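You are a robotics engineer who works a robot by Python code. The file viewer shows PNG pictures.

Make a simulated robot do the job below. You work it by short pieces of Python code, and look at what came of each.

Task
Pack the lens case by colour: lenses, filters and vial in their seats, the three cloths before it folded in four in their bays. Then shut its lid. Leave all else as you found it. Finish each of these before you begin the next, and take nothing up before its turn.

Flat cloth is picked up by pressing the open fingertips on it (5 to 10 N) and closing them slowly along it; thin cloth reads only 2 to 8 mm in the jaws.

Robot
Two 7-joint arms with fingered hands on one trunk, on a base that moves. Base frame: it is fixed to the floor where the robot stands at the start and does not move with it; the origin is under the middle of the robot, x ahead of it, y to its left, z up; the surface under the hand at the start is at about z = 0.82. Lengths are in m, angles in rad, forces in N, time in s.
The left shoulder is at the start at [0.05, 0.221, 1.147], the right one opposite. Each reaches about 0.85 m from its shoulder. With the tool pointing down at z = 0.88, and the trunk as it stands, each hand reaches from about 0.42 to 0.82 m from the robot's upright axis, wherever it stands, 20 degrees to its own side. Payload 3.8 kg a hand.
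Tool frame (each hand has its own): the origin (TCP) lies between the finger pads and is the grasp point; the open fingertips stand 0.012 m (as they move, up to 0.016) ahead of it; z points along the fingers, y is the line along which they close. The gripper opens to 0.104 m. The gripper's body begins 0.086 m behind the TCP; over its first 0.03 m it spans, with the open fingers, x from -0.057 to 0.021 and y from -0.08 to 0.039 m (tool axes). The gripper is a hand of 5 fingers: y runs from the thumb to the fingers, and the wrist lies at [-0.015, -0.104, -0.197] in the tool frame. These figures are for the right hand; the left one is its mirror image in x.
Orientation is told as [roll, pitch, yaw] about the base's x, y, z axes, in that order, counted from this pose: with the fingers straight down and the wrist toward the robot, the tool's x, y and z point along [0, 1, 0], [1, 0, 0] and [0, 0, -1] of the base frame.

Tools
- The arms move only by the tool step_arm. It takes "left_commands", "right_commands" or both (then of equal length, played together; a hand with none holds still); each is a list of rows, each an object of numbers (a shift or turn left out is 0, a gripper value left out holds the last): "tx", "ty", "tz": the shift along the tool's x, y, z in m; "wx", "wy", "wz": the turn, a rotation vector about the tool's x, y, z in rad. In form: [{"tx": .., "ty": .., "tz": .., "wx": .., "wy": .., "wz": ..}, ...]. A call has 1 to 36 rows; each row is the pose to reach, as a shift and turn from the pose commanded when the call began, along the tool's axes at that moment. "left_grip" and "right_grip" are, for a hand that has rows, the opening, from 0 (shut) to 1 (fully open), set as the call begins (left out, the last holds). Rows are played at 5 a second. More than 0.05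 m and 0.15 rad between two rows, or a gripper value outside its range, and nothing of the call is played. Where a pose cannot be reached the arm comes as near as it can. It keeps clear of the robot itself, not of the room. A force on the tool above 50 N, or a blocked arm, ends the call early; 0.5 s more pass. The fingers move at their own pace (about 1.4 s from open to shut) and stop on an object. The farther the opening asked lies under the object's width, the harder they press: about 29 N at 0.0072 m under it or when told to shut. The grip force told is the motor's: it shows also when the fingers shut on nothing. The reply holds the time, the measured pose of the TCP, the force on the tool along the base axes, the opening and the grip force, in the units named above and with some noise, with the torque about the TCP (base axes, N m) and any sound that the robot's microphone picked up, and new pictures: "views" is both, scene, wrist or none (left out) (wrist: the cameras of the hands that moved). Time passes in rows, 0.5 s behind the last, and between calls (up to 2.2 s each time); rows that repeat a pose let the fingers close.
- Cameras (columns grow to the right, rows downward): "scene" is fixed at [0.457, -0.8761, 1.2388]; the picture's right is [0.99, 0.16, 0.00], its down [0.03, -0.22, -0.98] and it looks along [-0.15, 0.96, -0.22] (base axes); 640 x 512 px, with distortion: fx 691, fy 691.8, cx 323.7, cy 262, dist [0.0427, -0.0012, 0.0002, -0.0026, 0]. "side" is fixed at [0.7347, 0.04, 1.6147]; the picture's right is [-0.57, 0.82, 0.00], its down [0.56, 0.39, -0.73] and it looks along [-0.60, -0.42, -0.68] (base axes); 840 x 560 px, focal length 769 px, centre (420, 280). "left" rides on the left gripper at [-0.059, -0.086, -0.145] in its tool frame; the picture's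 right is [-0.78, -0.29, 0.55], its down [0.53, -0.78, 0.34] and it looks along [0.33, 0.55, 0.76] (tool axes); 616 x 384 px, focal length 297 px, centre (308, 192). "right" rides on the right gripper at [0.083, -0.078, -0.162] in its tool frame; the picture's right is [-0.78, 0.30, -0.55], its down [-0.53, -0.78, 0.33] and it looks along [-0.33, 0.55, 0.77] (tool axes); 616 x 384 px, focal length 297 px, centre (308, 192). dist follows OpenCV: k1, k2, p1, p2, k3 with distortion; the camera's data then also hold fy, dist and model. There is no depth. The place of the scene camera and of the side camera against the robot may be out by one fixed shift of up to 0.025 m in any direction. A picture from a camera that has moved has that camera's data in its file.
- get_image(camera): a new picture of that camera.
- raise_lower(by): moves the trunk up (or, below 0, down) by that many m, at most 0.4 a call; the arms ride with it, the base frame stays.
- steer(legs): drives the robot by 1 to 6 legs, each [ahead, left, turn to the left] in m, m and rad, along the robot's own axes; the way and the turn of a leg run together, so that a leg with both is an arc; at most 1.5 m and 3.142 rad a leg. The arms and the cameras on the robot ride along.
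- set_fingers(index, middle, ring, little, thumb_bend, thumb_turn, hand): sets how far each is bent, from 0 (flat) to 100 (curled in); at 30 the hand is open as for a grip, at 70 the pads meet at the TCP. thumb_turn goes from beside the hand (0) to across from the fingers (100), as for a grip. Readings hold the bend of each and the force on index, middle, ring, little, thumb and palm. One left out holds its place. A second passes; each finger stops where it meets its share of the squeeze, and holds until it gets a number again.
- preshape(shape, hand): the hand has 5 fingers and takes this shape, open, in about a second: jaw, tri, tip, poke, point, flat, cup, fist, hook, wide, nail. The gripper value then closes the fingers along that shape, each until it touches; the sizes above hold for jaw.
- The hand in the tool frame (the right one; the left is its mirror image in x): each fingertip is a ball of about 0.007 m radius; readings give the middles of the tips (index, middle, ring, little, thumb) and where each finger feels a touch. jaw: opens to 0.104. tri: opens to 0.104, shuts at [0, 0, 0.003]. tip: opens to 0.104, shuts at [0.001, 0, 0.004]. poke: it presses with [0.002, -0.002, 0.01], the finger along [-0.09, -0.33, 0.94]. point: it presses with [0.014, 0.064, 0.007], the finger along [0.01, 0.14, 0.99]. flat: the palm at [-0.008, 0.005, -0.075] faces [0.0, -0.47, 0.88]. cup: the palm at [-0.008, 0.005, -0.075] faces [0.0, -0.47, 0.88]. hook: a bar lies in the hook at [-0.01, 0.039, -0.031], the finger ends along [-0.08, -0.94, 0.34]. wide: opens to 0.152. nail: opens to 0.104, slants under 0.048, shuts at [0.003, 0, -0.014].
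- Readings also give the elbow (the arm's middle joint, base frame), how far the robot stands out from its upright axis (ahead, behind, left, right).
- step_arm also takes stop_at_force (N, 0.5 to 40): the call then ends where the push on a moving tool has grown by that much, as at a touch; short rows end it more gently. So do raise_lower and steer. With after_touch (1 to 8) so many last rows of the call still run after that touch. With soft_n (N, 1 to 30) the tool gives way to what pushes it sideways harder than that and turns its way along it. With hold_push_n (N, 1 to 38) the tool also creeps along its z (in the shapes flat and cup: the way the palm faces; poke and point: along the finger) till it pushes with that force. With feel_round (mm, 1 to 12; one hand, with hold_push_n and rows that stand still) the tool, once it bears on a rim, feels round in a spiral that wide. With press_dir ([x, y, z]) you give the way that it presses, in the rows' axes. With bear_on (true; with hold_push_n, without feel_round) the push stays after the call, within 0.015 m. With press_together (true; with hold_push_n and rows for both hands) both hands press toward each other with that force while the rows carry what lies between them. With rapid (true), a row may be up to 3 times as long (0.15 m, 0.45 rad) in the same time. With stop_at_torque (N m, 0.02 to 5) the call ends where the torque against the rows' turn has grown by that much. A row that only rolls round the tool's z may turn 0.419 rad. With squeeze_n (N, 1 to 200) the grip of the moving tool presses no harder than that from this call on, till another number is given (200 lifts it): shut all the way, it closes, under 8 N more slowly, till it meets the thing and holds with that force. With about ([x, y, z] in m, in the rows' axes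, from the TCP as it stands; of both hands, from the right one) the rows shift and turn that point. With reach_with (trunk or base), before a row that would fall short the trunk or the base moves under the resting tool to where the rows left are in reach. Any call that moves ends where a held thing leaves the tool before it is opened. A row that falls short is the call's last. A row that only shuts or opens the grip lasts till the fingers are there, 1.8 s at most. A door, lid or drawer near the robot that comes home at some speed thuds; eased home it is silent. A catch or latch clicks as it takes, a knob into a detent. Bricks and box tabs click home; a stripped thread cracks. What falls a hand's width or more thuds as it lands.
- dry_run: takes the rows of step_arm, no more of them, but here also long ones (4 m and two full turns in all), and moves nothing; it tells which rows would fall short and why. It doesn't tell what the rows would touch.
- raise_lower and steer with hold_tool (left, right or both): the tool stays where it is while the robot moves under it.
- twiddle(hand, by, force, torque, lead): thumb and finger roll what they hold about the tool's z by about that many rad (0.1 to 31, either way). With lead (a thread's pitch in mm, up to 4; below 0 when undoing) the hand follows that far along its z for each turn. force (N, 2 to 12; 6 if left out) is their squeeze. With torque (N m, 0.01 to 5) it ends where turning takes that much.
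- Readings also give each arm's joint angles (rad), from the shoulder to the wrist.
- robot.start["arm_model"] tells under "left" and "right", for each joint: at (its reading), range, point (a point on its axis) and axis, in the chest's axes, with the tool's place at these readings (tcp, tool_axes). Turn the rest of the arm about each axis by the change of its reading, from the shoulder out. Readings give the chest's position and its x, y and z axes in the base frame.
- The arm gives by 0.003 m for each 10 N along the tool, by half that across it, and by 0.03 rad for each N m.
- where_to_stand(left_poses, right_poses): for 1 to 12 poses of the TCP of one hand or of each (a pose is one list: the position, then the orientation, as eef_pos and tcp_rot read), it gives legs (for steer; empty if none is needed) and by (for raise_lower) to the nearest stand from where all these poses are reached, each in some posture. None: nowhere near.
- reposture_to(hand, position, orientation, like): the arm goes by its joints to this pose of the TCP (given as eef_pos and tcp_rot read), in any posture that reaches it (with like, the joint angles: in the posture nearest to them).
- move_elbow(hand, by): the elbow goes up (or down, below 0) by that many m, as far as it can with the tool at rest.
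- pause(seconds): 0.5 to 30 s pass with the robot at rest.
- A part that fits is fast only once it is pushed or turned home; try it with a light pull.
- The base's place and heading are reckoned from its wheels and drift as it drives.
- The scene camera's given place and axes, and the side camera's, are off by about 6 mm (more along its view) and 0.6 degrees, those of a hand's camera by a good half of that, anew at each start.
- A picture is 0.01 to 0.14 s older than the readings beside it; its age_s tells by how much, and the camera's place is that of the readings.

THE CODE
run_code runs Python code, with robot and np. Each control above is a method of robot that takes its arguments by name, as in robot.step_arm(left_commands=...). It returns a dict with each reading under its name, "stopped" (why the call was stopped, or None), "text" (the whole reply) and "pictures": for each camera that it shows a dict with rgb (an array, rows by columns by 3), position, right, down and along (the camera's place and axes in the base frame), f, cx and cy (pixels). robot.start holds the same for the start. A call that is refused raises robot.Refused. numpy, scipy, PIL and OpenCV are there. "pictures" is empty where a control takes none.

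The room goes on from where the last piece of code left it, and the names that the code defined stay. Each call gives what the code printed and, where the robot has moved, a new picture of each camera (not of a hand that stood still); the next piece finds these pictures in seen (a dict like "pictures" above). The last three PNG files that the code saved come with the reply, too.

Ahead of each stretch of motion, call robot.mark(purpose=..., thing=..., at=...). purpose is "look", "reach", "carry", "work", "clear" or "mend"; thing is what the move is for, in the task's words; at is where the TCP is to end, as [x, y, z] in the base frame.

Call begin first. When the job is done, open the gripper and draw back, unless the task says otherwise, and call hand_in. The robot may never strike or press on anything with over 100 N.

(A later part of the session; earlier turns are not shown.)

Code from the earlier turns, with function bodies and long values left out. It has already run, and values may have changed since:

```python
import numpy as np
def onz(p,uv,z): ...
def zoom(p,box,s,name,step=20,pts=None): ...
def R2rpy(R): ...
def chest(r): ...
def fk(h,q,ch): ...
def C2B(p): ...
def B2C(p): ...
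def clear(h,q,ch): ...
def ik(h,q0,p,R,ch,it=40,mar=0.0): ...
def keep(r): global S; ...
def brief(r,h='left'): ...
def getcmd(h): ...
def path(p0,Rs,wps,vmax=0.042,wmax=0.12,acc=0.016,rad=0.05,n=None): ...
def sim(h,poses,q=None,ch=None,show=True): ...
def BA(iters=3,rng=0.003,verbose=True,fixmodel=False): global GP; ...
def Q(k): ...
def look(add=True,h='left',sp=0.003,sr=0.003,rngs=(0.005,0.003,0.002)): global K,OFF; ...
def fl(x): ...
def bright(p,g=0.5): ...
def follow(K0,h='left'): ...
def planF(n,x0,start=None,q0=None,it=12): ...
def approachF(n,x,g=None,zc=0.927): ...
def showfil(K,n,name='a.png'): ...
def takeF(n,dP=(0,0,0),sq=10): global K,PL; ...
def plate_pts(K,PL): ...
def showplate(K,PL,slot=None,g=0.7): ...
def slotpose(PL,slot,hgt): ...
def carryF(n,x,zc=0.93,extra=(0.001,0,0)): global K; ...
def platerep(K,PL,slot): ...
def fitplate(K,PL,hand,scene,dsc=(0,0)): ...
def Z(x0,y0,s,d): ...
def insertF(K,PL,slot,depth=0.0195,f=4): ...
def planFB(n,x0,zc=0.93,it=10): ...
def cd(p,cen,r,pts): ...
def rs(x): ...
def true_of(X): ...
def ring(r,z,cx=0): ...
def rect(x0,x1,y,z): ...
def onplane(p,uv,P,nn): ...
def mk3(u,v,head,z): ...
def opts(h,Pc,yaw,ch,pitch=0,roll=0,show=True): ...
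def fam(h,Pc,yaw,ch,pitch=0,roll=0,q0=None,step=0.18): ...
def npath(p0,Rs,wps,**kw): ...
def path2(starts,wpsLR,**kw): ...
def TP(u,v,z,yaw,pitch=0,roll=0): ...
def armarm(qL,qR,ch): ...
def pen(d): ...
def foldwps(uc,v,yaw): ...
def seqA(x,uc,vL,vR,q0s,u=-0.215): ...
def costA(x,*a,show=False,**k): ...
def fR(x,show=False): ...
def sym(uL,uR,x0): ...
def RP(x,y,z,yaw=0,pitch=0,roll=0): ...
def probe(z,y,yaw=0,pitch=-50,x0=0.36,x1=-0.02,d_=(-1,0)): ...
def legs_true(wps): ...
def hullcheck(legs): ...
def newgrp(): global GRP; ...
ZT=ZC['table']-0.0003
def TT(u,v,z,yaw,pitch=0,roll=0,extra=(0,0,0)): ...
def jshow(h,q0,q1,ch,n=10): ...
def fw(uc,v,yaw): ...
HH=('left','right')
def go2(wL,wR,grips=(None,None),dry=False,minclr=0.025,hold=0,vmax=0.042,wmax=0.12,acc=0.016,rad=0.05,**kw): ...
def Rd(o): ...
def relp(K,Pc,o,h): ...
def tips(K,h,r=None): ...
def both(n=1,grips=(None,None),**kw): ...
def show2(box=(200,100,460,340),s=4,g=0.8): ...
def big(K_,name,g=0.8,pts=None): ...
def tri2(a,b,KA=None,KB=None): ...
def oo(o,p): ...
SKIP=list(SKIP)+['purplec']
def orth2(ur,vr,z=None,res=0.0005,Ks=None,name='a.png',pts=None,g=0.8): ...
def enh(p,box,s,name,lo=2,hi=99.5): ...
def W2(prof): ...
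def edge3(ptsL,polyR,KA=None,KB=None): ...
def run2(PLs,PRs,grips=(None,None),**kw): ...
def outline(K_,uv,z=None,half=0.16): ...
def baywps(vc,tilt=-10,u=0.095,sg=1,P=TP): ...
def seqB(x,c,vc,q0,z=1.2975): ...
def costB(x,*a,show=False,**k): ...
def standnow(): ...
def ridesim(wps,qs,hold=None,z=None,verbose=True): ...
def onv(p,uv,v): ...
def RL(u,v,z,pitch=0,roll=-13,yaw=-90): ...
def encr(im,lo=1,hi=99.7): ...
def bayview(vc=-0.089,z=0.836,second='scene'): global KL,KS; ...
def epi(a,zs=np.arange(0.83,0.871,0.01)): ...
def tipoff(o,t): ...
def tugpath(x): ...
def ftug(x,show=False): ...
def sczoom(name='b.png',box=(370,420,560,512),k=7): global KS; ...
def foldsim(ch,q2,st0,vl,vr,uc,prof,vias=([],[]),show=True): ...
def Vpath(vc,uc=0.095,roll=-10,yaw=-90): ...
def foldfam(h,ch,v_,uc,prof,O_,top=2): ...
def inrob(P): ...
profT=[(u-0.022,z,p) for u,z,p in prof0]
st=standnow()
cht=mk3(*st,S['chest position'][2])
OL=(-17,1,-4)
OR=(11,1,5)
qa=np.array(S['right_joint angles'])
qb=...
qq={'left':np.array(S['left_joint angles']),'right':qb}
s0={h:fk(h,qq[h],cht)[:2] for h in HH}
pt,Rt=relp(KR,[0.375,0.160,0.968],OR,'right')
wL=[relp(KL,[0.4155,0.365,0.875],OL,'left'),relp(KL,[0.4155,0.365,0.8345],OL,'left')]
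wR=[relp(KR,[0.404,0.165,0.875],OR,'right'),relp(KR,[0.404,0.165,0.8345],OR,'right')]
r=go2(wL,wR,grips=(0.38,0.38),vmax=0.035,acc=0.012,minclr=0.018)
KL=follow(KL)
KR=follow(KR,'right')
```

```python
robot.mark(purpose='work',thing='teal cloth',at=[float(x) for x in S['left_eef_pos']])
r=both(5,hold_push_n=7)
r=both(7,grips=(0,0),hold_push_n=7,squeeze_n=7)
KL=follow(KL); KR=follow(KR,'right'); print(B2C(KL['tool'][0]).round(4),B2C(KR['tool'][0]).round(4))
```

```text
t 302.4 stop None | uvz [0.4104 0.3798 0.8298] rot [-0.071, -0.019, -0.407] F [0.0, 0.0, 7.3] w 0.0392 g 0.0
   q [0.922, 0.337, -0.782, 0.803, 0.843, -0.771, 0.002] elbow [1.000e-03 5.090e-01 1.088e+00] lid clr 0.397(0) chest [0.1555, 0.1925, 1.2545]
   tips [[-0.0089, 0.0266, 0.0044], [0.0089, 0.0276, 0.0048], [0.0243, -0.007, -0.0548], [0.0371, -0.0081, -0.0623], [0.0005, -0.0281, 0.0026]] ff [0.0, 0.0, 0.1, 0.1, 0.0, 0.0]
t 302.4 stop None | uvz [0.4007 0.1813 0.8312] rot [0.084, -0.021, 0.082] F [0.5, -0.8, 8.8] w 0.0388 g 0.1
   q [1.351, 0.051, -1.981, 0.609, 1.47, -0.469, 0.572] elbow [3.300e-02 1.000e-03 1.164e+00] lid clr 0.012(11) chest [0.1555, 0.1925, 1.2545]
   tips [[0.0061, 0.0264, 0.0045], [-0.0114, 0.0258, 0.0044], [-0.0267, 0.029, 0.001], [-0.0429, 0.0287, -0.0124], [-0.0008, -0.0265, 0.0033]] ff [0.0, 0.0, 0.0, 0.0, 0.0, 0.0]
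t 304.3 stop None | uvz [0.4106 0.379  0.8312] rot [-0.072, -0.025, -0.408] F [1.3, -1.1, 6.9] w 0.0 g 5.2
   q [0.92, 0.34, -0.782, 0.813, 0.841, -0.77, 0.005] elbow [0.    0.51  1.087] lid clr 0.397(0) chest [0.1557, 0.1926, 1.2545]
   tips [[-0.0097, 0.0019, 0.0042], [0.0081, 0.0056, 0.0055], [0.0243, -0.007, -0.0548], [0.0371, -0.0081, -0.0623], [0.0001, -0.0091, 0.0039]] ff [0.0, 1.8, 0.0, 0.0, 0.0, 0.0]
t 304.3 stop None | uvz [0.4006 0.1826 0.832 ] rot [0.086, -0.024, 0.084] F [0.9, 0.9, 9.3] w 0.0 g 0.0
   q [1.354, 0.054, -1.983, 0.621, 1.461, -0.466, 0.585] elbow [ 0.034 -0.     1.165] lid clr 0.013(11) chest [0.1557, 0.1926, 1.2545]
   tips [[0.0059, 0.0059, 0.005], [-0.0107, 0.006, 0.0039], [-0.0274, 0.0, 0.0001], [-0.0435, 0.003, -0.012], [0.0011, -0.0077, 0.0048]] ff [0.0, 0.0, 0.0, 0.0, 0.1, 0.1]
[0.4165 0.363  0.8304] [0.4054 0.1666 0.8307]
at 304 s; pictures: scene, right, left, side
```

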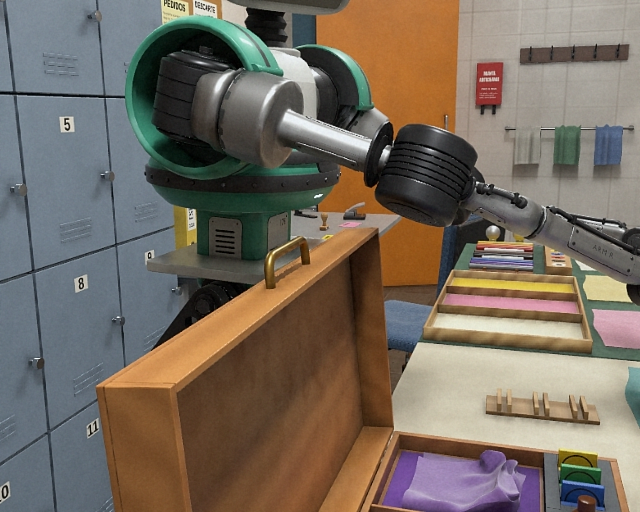

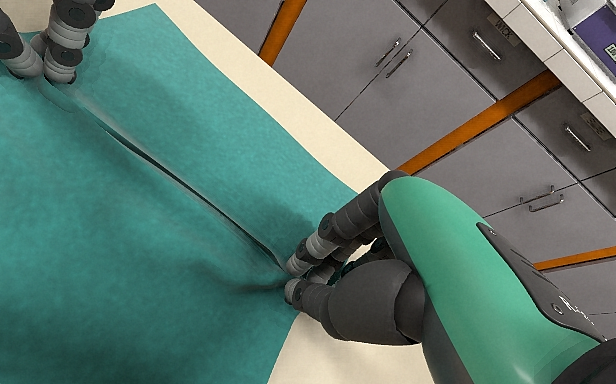

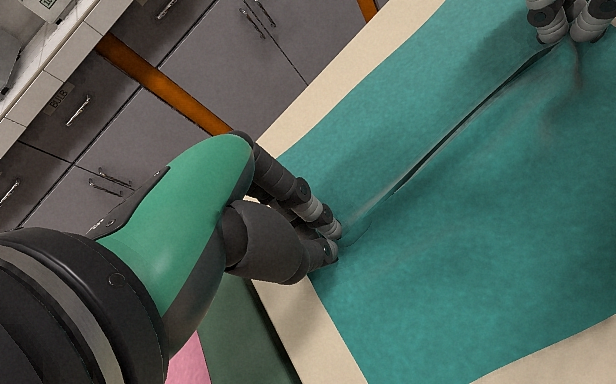

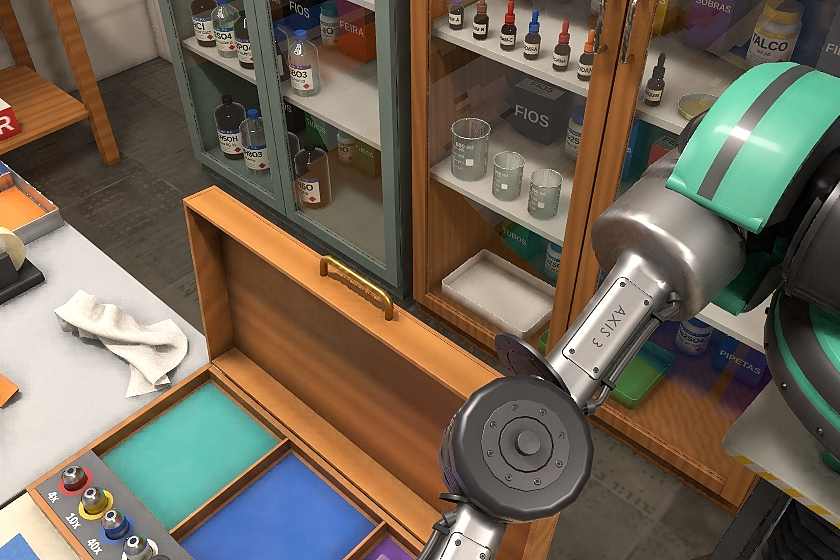

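```python
vL,vR,duR=0.361,0.169,0.0
OL=(-14,1,-4); OR=(14,1,5)
wL=[relp(KL,[0.414,0.362,0.86],(-17,1,-4),'left'),relp(KL,[0.375,vL,0.93],OL,'left'),relp(KL,[0.287,vL,0.956],OL,'left')]
wR=[relp(KR,[0.404,0.168,0.86],(11,1,5),'right'),relp(KR,[0.372,vR,0.93],OR,'right'),relp(KR,[0.287,vR,0.956],OR,'right')]
o=go2(wL,wR,dry=True,vmax=0.025,acc=0.008,rad=0.04)
print([round(k[0],3) for k in o[1]])
robot.mark(purpose='work',thing='teal cloth',at=[float(x) for x in wL[-1][0]])
r=go2(wL,wR,grips=(0,0),vmax=0.025,acc=0.008,rad=0.04,minclr=0.01,squeeze_n=20)
```

```text
left {'clr': 7.82, 'q6': 1.72, 'lim': 2.97, 'elb': 2.21, 'dq': 2.21, 'err': 1.49} rows 11 [ 0.69  0.76 -0.7   1.82  0.72 -1.2   0.54]
right {'clr': 0.31, 'q6': 1.06, 'lim': 1.83, 'elb': 1.59, 'dq': 2.2, 'err': 1.49} rows 11 [ 1.8   0.48 -2.09  1.65  1.05 -0.7   1.25]
arm-arm 0.019 ['every row is in reach']
[np.float64(0.014), np.float64(0.023), np.float64(0.039), np.float64(0.057), np.float64(0.073), np.float64(0.088), np.float64(0.1), np.float64(0.109), np.float64(0.107), np.float64(0.106), np.float64(0.106)]
t 307.2 stop None | uvz [0.2813 0.3747 0.9561] rot [-0.073, -0.019, -0.353] F [-0.3, -0.8, -0.2] w 0.0 g 20.1
   q [0.682, 0.764, -0.695, 1.826, 0.716, -1.203, 0.548] elbow [-0.074  0.623  1.086] lid clr 0.352(47) chest [0.1578, 0.1924, 1.2542]
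t 307.2 stop None | uvz [0.2842 0.1828 0.9566] rot [0.08, -0.019, 0.131] F [0.1, 0.1, -0.3] w 0.0 g 19.8
   q [1.787, 0.483, -2.075, 1.656, 1.033, -0.712, 1.257] elbow [ 0.018 -0.123  1.284] lid clr 0.103(11) chest [0.1578, 0.1924, 1.2542]
at 307 s; pictures: scene, right, left, side
```

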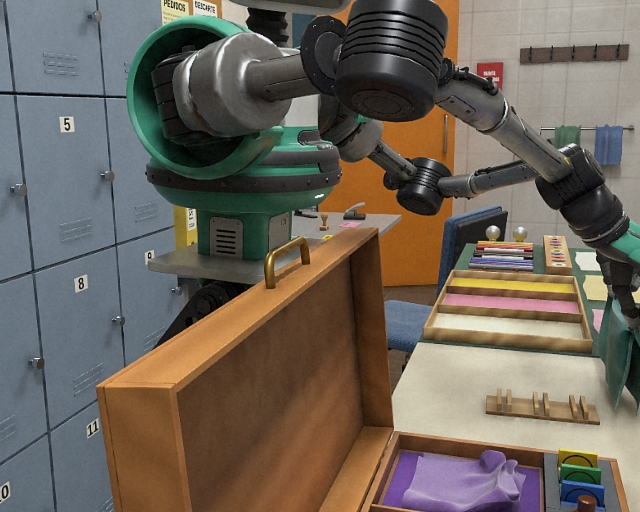

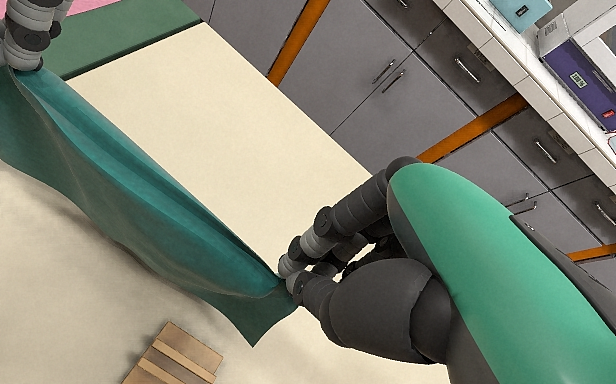

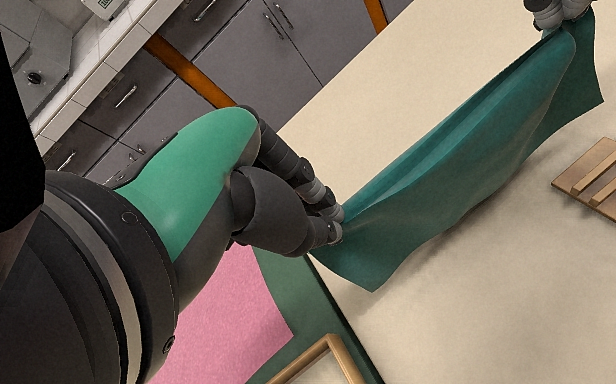

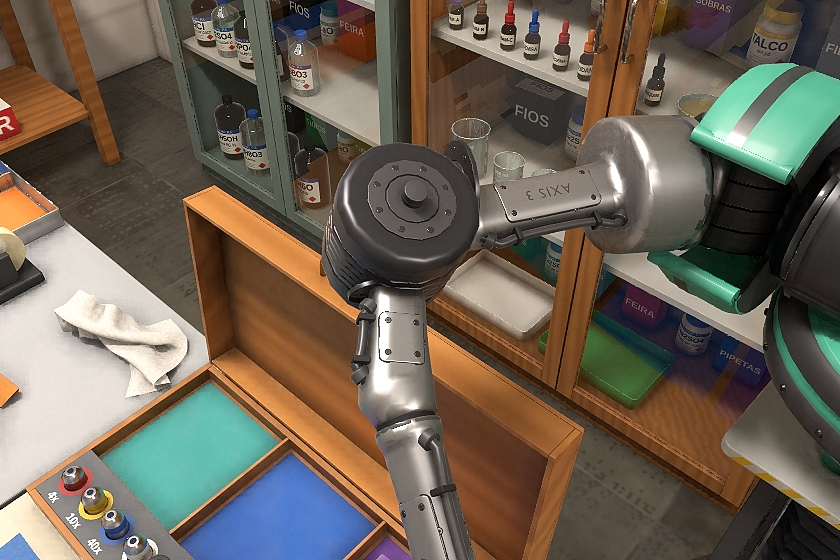

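```python
KL=follow(KL); KR=follow(KR,'right'); sczoom('a.png',(560,250,640,440),6)
zoom(bright(Q(KL),0.6),(280,0,616,310),4,'b.png',20); zoom(bright(Q(KR),0.6),(0,30,336,370),3,'c.png',20)
profT=[(u-0.02,z,p) for u,z,p in [(0.318,0.938,0),(0.347,0.925,2),(0.388,0.908,5),(0.426,0.873,8),(0.454,0.839,9)]]
wL,wR=W2(profT); o=go2(wL,wR,dry=True,vmax=0.018,acc=0.008,rad=0.02); print([round(k[0],3) for k in o[1]])
```

```text
left {'clr': 7.85, 'q6': 1.42, 'lim': 3.09, 'elb': 2.46, 'dq': 2.77, 'err': 1.49} rows 13 [ 0.88  0.37 -0.78  0.89  0.75 -0.64  0.13]
right {'clr': 0.12, 'q6': 0.71, 'lim': 1.66, 'elb': 1.16, 'dq': 1.46, 'err': 1.49} rows 13 [ 1.32  0.01 -1.97  0.5   1.54 -0.32  0.42]
arm-arm 0.019 ['every row is in reach']
[np.float64(0.103), np.float64(0.102), np.float64(0.101), np.float64(0.097), np.float64(0.09), np.float64(0.084), np.float64(0.075), np.float64(0.066), np.float64(0.056), np.float64(0.044), np.float64(0.029), np.float64(0.013), np.float64(0.005)]
at 312 s; pictures: scene, side, a.png, b.png, c.png
```

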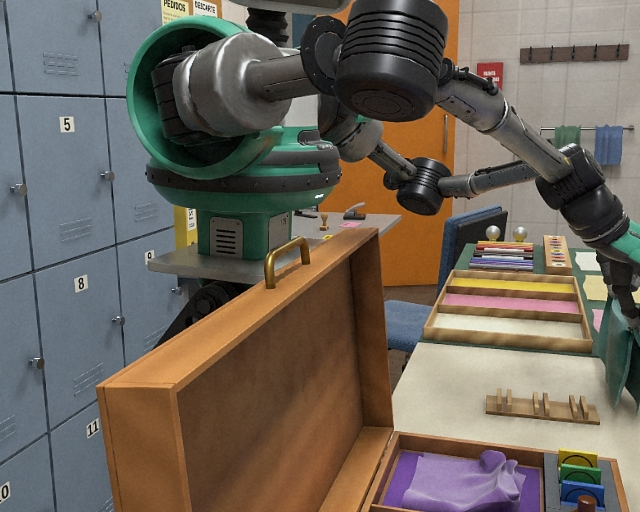

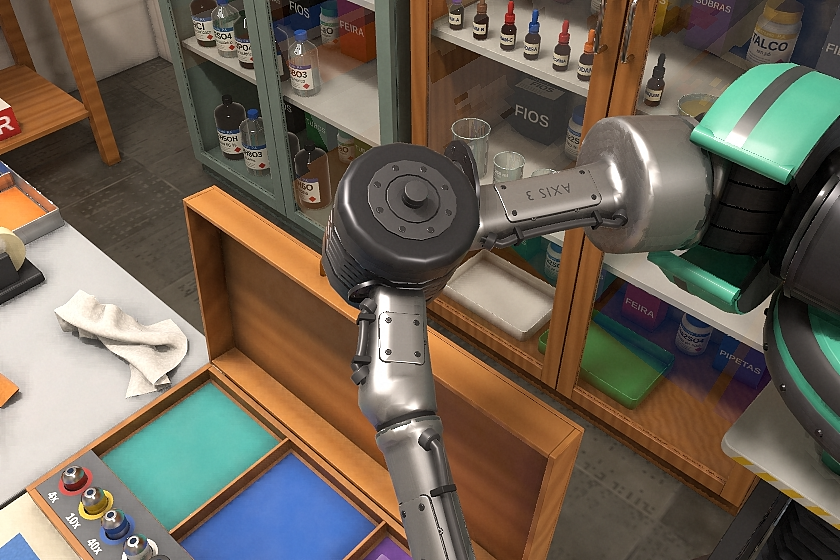

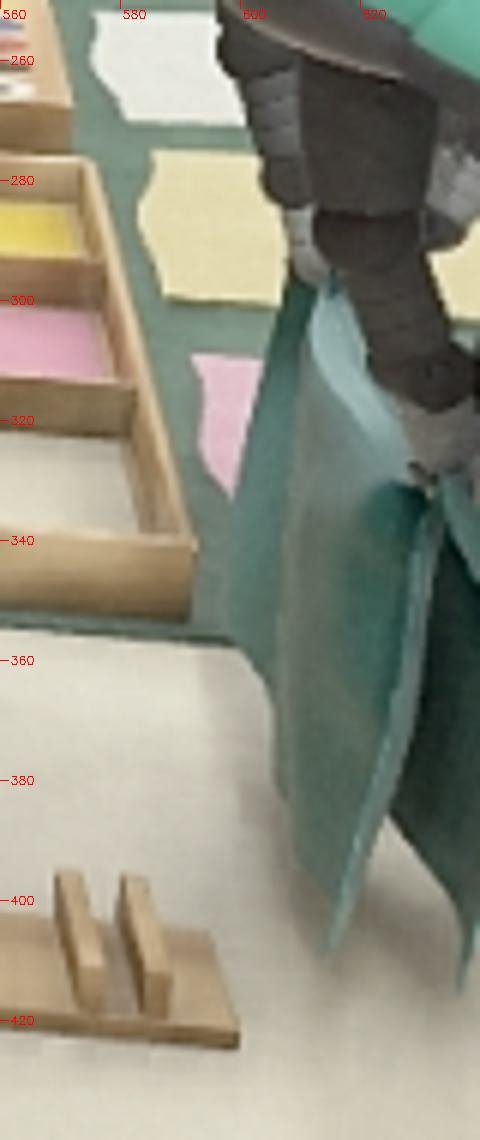

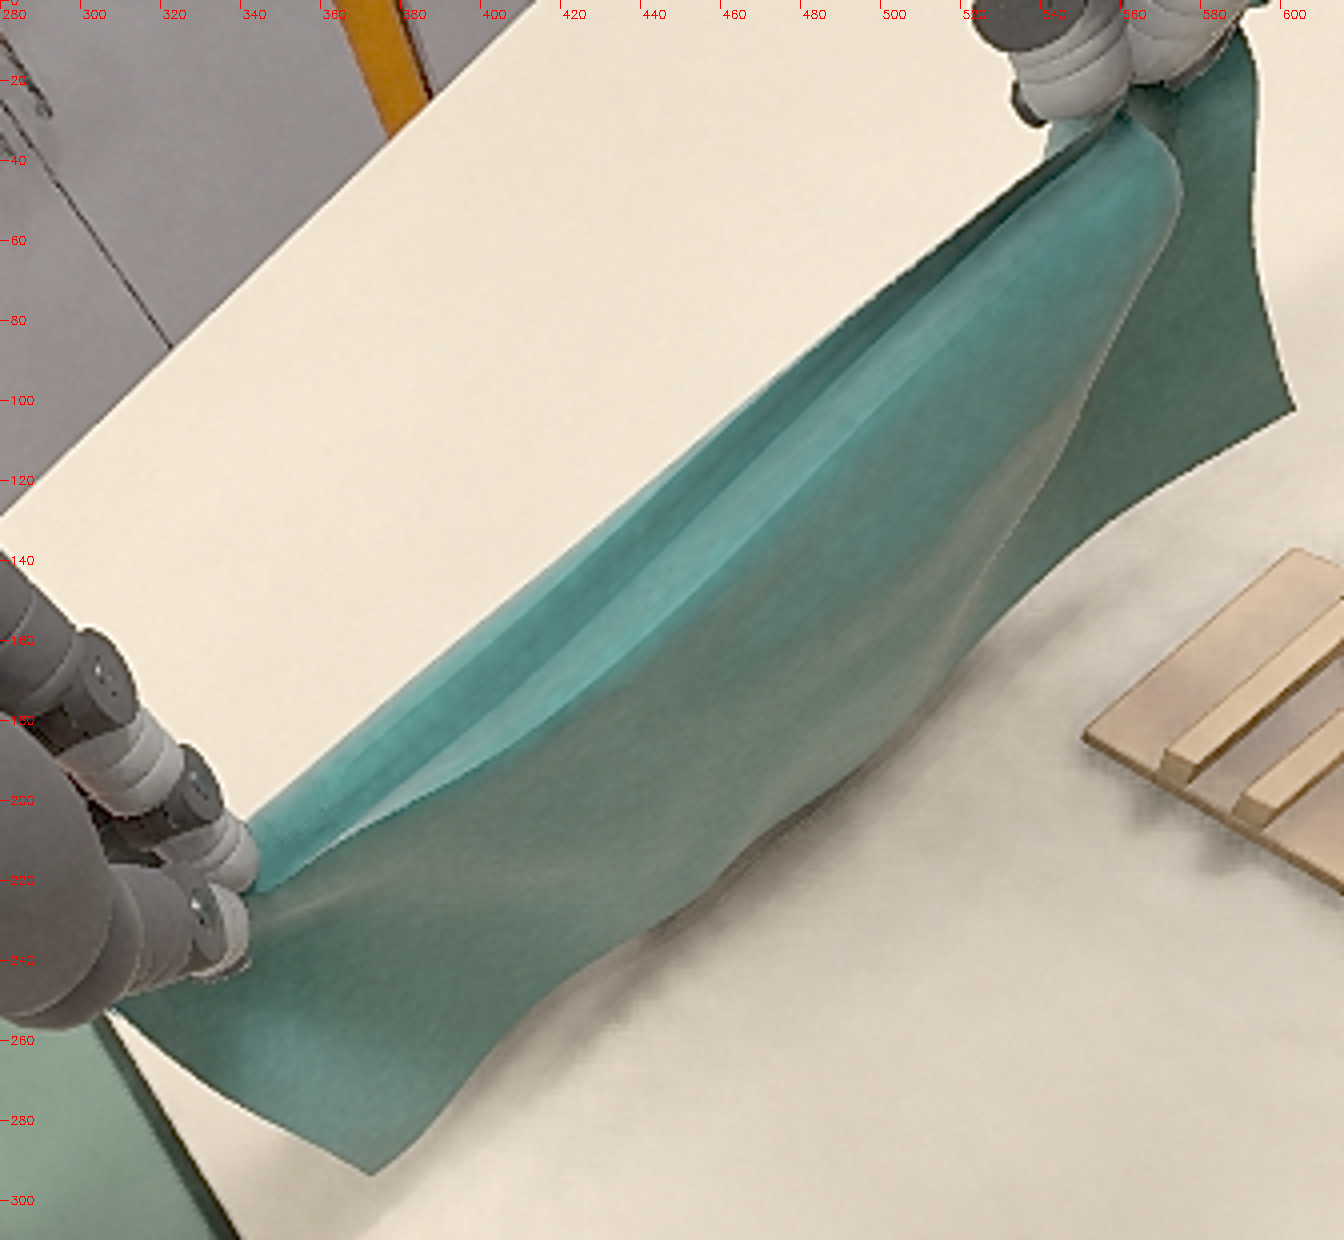

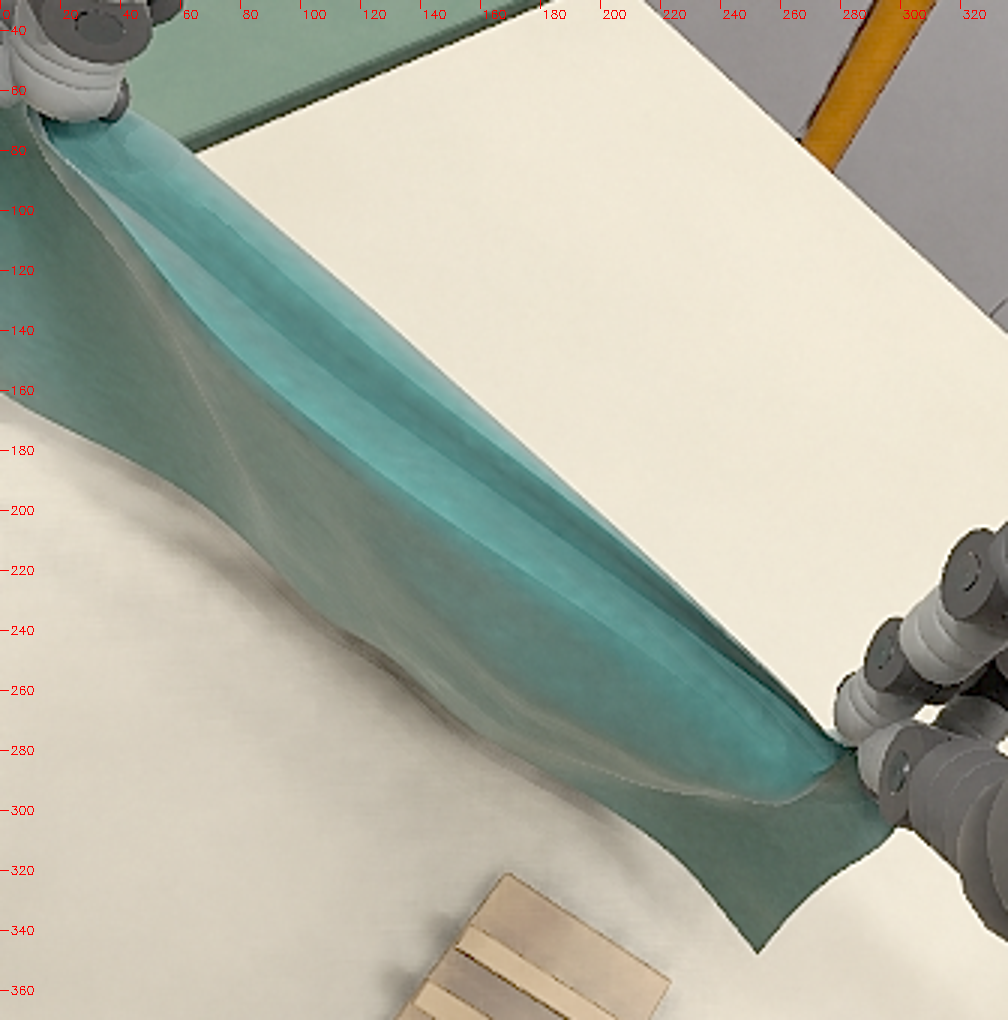

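```python
def layw(du,pe,spread=0.003,duR=0.0,rollR=5):
    pr=[(0.318,0.938,0,0.3),(0.347,0.925,0.2,0.7),(0.388,0.908,0.5,1),(0.426,0.873,0.9,1),(0.454,0.839,1,1)]
    return ([relp(KL,[u+du,vL+spread*s,z],(OL[0],1+p*(pe-1),OL[2]),'left') for u,z,p,s in pr],[relp(KR,[u+du+duR*p,vR-spread*s,z],(OR[0],1+p*(pe-1),rollR),'right') for u,z,p,s in pr])
q0=np.array(S['right_joint angles']); ch=chest(S); c0=getcmd('right')
for like,name in ((q0,'now'),(q0+np.array([0.08,-0.03,-0.13,0,0.06,0.05,0.03]),'up1'),(q0+np.array([0.16,-0.06,-0.26,0,0.12,0.1,0.06]),'up2')):
    q,e=ik('right',like,*c0,ch); print(name,q.round(2),B2C(fk('right',q,ch)[2][3]).round(3))
    for du,pe in ((-0.02,9),(-0.02,4),(-0.03,9),(-0.03,4),(-0.03,14)):
        wL,wR=layw(du,pe); o=sim('right',path(*c0,wR,vmax=0.018,acc=0.008,rad=0.02),q,ch,show=False); print('  ',du,pe,'clr %.3f'%o[-1][0],o[-1][3].round(2),o[-1][4].round(3))
```

```text
now [ 1.79  0.49 -2.08  1.66  1.04 -0.71  1.25] [ 0.018 -0.124  1.285]
   -0.02 9 clr 0.006 [ 1.32  0.02 -1.98  0.51  1.54 -0.32  0.42] [0.03  0.01  1.156]
   -0.02 4 clr 0.015 [ 1.26 -0.13 -1.78  0.19  1.74 -0.47  0.01] [0.021 0.056 1.147]
   -0.03 9 clr 0.019 [ 1.38  0.08 -2.08  0.66  1.39 -0.29  0.68] [ 0.035 -0.008  1.169]
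   -0.03 4 clr 0.007 [ 1.32  0.01 -1.92  0.48  1.61 -0.44  0.31] [0.031 0.015 1.158]
   -0.03 14 clr 0.021 [ 1.39  0.12 -2.12  0.77  0.88 -0.23  1.21] [ 0.035 -0.022  1.172]
up1 [ 1.87  0.44 -2.18  1.66  1.07 -0.64  1.31] [ 0.02  -0.114  1.304]
   -0.02 9 clr 0.010 [ 1.34  0.01 -2.05  0.51  1.62 -0.3   0.42] [0.031 0.011 1.16 ]
   -0.02 4 clr 0.014 [ 1.27 -0.13 -1.85  0.19  1.81 -0.47  0.01] [0.021 0.056 1.147]
   -0.03 9 clr 0.026 [ 1.41  0.06 -2.18  0.66  1.48 -0.26  0.69] [ 0.036 -0.004  1.175]
   -0.03 4 clr 0.011 [ 1.34 -0.   -1.99  0.48  1.68 -0.42  0.31] [0.031 0.016 1.161]
   -0.03 14 clr 0.029 [ 1.42  0.1  -2.22  0.77  0.88 -0.2   1.31] [ 0.037 -0.017  1.179]
up2 [ 1.94  0.39 -2.28  1.66  1.1  -0.57  1.37] [ 0.02  -0.101  1.323]
   -0.02 9 clr 0.013 [ 1.36  0.   -2.12  0.51  1.69 -0.28  0.41] [0.032 0.013 1.163]
   -0.02 4 clr 0.014 [ 1.27 -0.13 -1.91  0.19  1.87 -0.46  0.  ] [0.021 0.056 1.147]
   -0.03 9 clr 0.032 [ 1.44  0.04 -2.27  0.66  1.56 -0.23  0.7 ] [0.038 0.    1.181]
   -0.03 4 clr 0.013 [ 1.35 -0.01 -2.05  0.48  1.75 -0.4   0.3 ] [0.032 0.018 1.163]
   -0.03 14 clr 0.035 [ 1.45  0.08 -2.3   0.77  0.85 -0.18  1.41] [ 0.039 -0.012  1.185]
at 314 s; pictures: scene, side
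```

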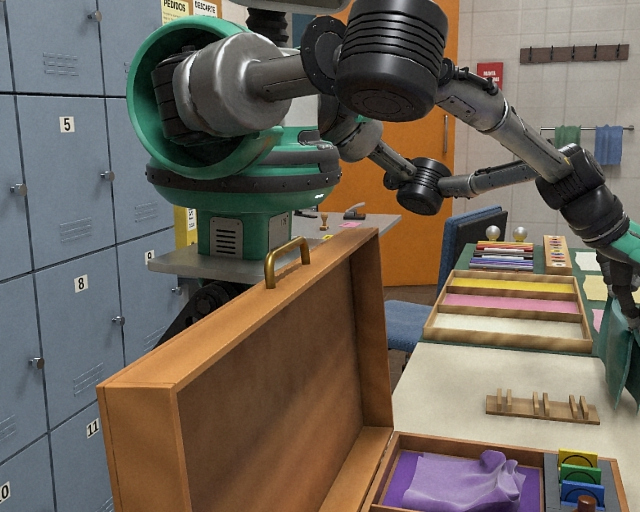

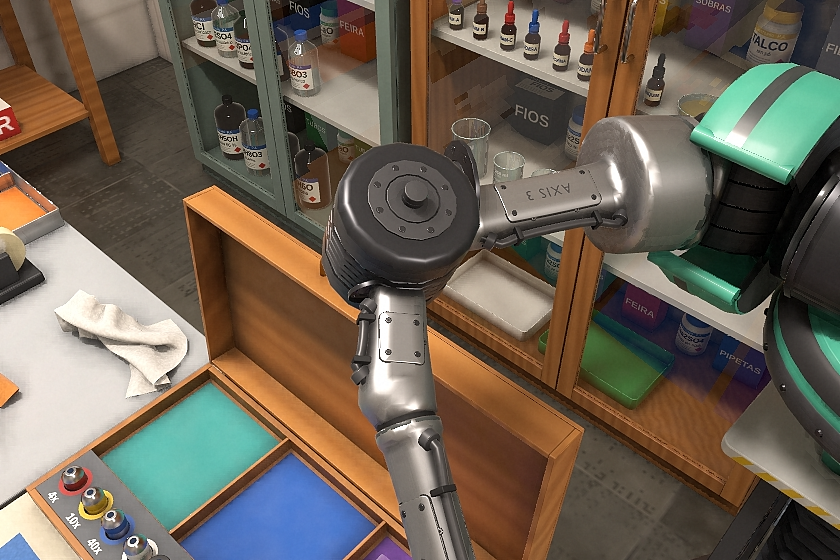

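```python
pr=[(0.297,0.938,0,0.4),(0.324,0.925,0.2,0.8),(0.361,0.907,0.5,1),(0.398,0.873,0.9,1),(0.425,0.840,1,1)]
wL=[relp(KL,[u,vL+0.001+0.003*s,z],(OL[0]+2*s,1+p*8,OL[2]),'left') for u,z,p,s in pr]; wR=[relp(KR,[u,vR+0.001-0.003*s,z],(OR[0]-2*s,1+p*8,OR[2]),'right') for u,z,p,s in pr]
o=go2(wL,wR,dry=True,vmax=0.018,acc=0.008,rad=0.02)
robot.mark(purpose='work',thing='teal cloth',at=[float(x) for x in wL[-1][0]])
r=go2(wL,wR,vmax=0.018,acc=0.008,rad=0.02,minclr=0.014)
KL=follow(KL); KR=follow(KR,'right'); orth2((0.24,0.50),(0.10,0.44),res=0.0004)
```

```text
left {'clr': 7.85, 'q6': 1.47, 'lim': 3.24, 'elb': 2.77, 'dq': 3.08, 'err': 1.49} rows 13 [ 0.84  0.41 -0.78  0.98  0.68 -0.66  0.24]
right {'clr': 0.45, 'q6': 0.7, 'lim': 1.86, 'elb': 1.72, 'dq': 2.38, 'err': 1.49} rows 13 [ 1.38  0.07 -2.08  0.67  1.3  -0.31  0.8 ]
arm-arm 0.019 ['every row is in reach']
t 321.0 stop None | uvz [0.4199 0.3809 0.8412] rot [-0.073, -0.16, -0.325] F [-1.0, -3.7, 0.0] w 0.0 g 19.8
   q [0.834, 0.403, -0.771, 0.979, 0.675, -0.665, 0.229] elbow [-0.018  0.528  1.072] lid clr 0.396(0) chest [0.1577, 0.1924, 1.2538]
t 321.0 stop None | uvz [0.4202 0.1847 0.8411] rot [0.085, -0.157, 0.103] F [0.4, 2.5, 0.0] w 0.0 g 20.1
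   q [1.358, 0.08, -2.005, 0.663, 1.25, -0.337, 0.775] elbow [ 0.034 -0.008  1.165] lid clr 0.014(11) chest [0.1577, 0.1924, 1.2538]
at 321 s; pictures: scene, right, left, side, a.png
```

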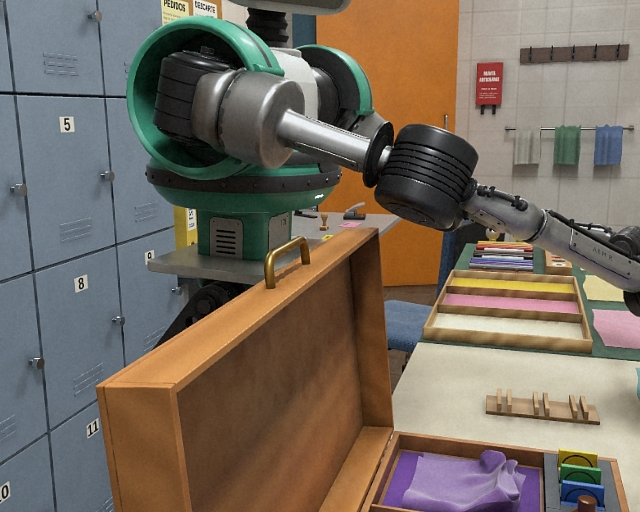

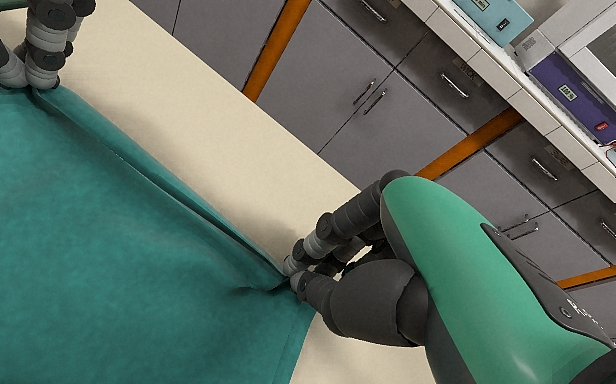

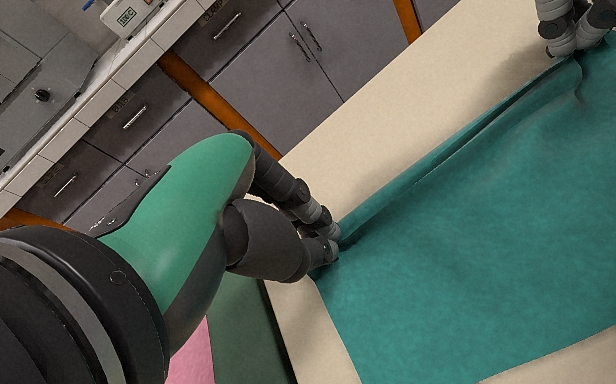

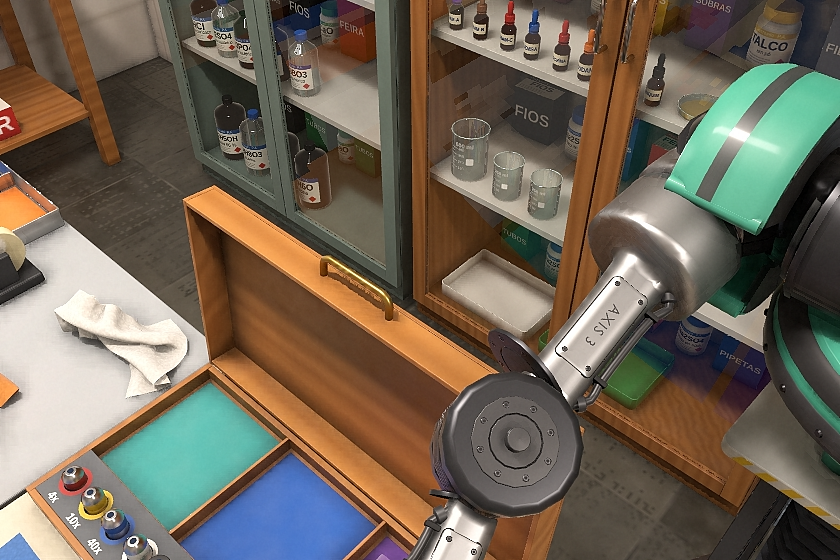

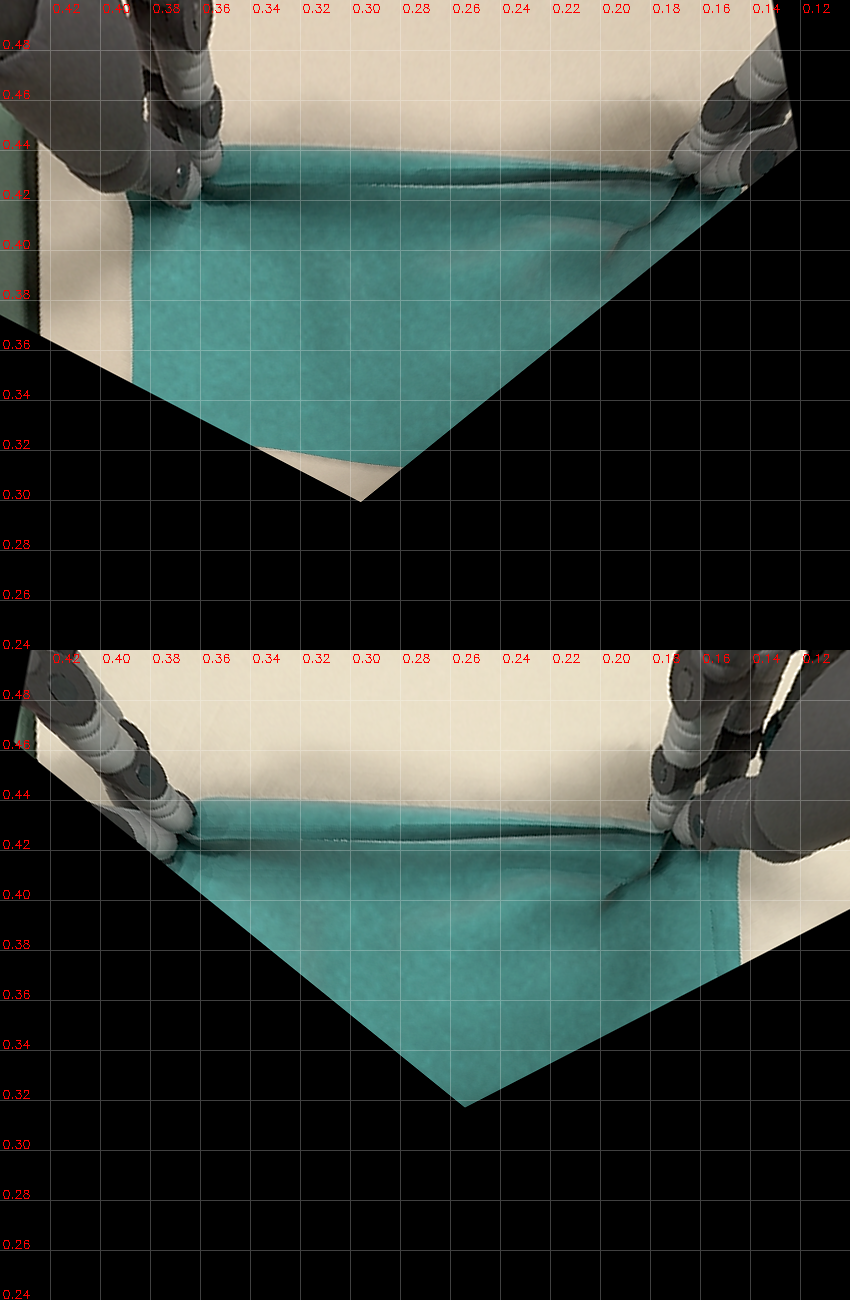

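```python
OLe=(OL[0]+2,9,OL[2]); ORe=(OR[0]-2,9,OR[2])
pr=[(0.425,0.840,0.0012),(0.426,0.841,0.0012),(0.427,0.848,0.001),(0.426,0.864,0),(0.421,0.888,-0.002),(0.412,0.912,-0.004),(0.404,0.928,-0.005)]
PL=[relp(KL,[u,0.365-d,z],(OLe[0],9-(z-0.84)*60,OLe[2]),'left') for u,z,d in pr]; PR=[relp(KR,[u,0.167+d,z],(ORe[0],9-(z-0.84)*60,ORe[2]),'right') for u,z,d in pr]
o=sim('right',PR); print([round(k[0],3) for k in o])
robot.mark(purpose='clear',thing='teal cloth',at=[float(x) for x in PL[-1][0]])
r=run2(PL,PR,grips=(0.3,0.3))
SKIP.append('teal') if isinstance(SKIP,list) else SKIP.add('teal')
KL=follow(KL); KR=follow(KR,'right'); orth2((0.26,0.48),(0.10,0.42),res=0.0003)
```

```text
sim: n 7 min clr 0.014 (sph 11) row 1 max err 0.0000 q end [ 1.59  0.25 -1.98  1.02  1.31 -0.57  0.81] elbow end [ 0.041 -0.057  1.231]
[np.float64(0.014), np.float64(0.014), np.float64(0.018), np.float64(0.029), np.float64(0.046), np.float64(0.062), np.float64(0.073)]
t 322.9 stop None | uvz [0.3975 0.3856 0.9287] rot [-0.073, -0.073, -0.321] F [0.0, -0.3, 0.1] w 0.0322 g 0.1
   q [0.888, 0.525, -0.75, 1.264, 0.719, -0.99, 0.326] elbow [-0.018  0.562  1.094] lid clr 0.396(0) chest [0.1581, 0.1923, 1.254]
t 322.9 stop None | uvz [0.4002 0.1787 0.9296] rot [0.082, -0.07, 0.098] F [0.1, 0.2, 0.4] w 0.0304 g 0.0
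   q [1.592, 0.25, -1.991, 1.03, 1.293, -0.565, 0.838] elbow [ 0.041 -0.058  1.233] lid clr 0.075(11) chest [0.1581, 0.1923, 1.254]
at 323 s; pictures: scene, right, left, side, a.png
```

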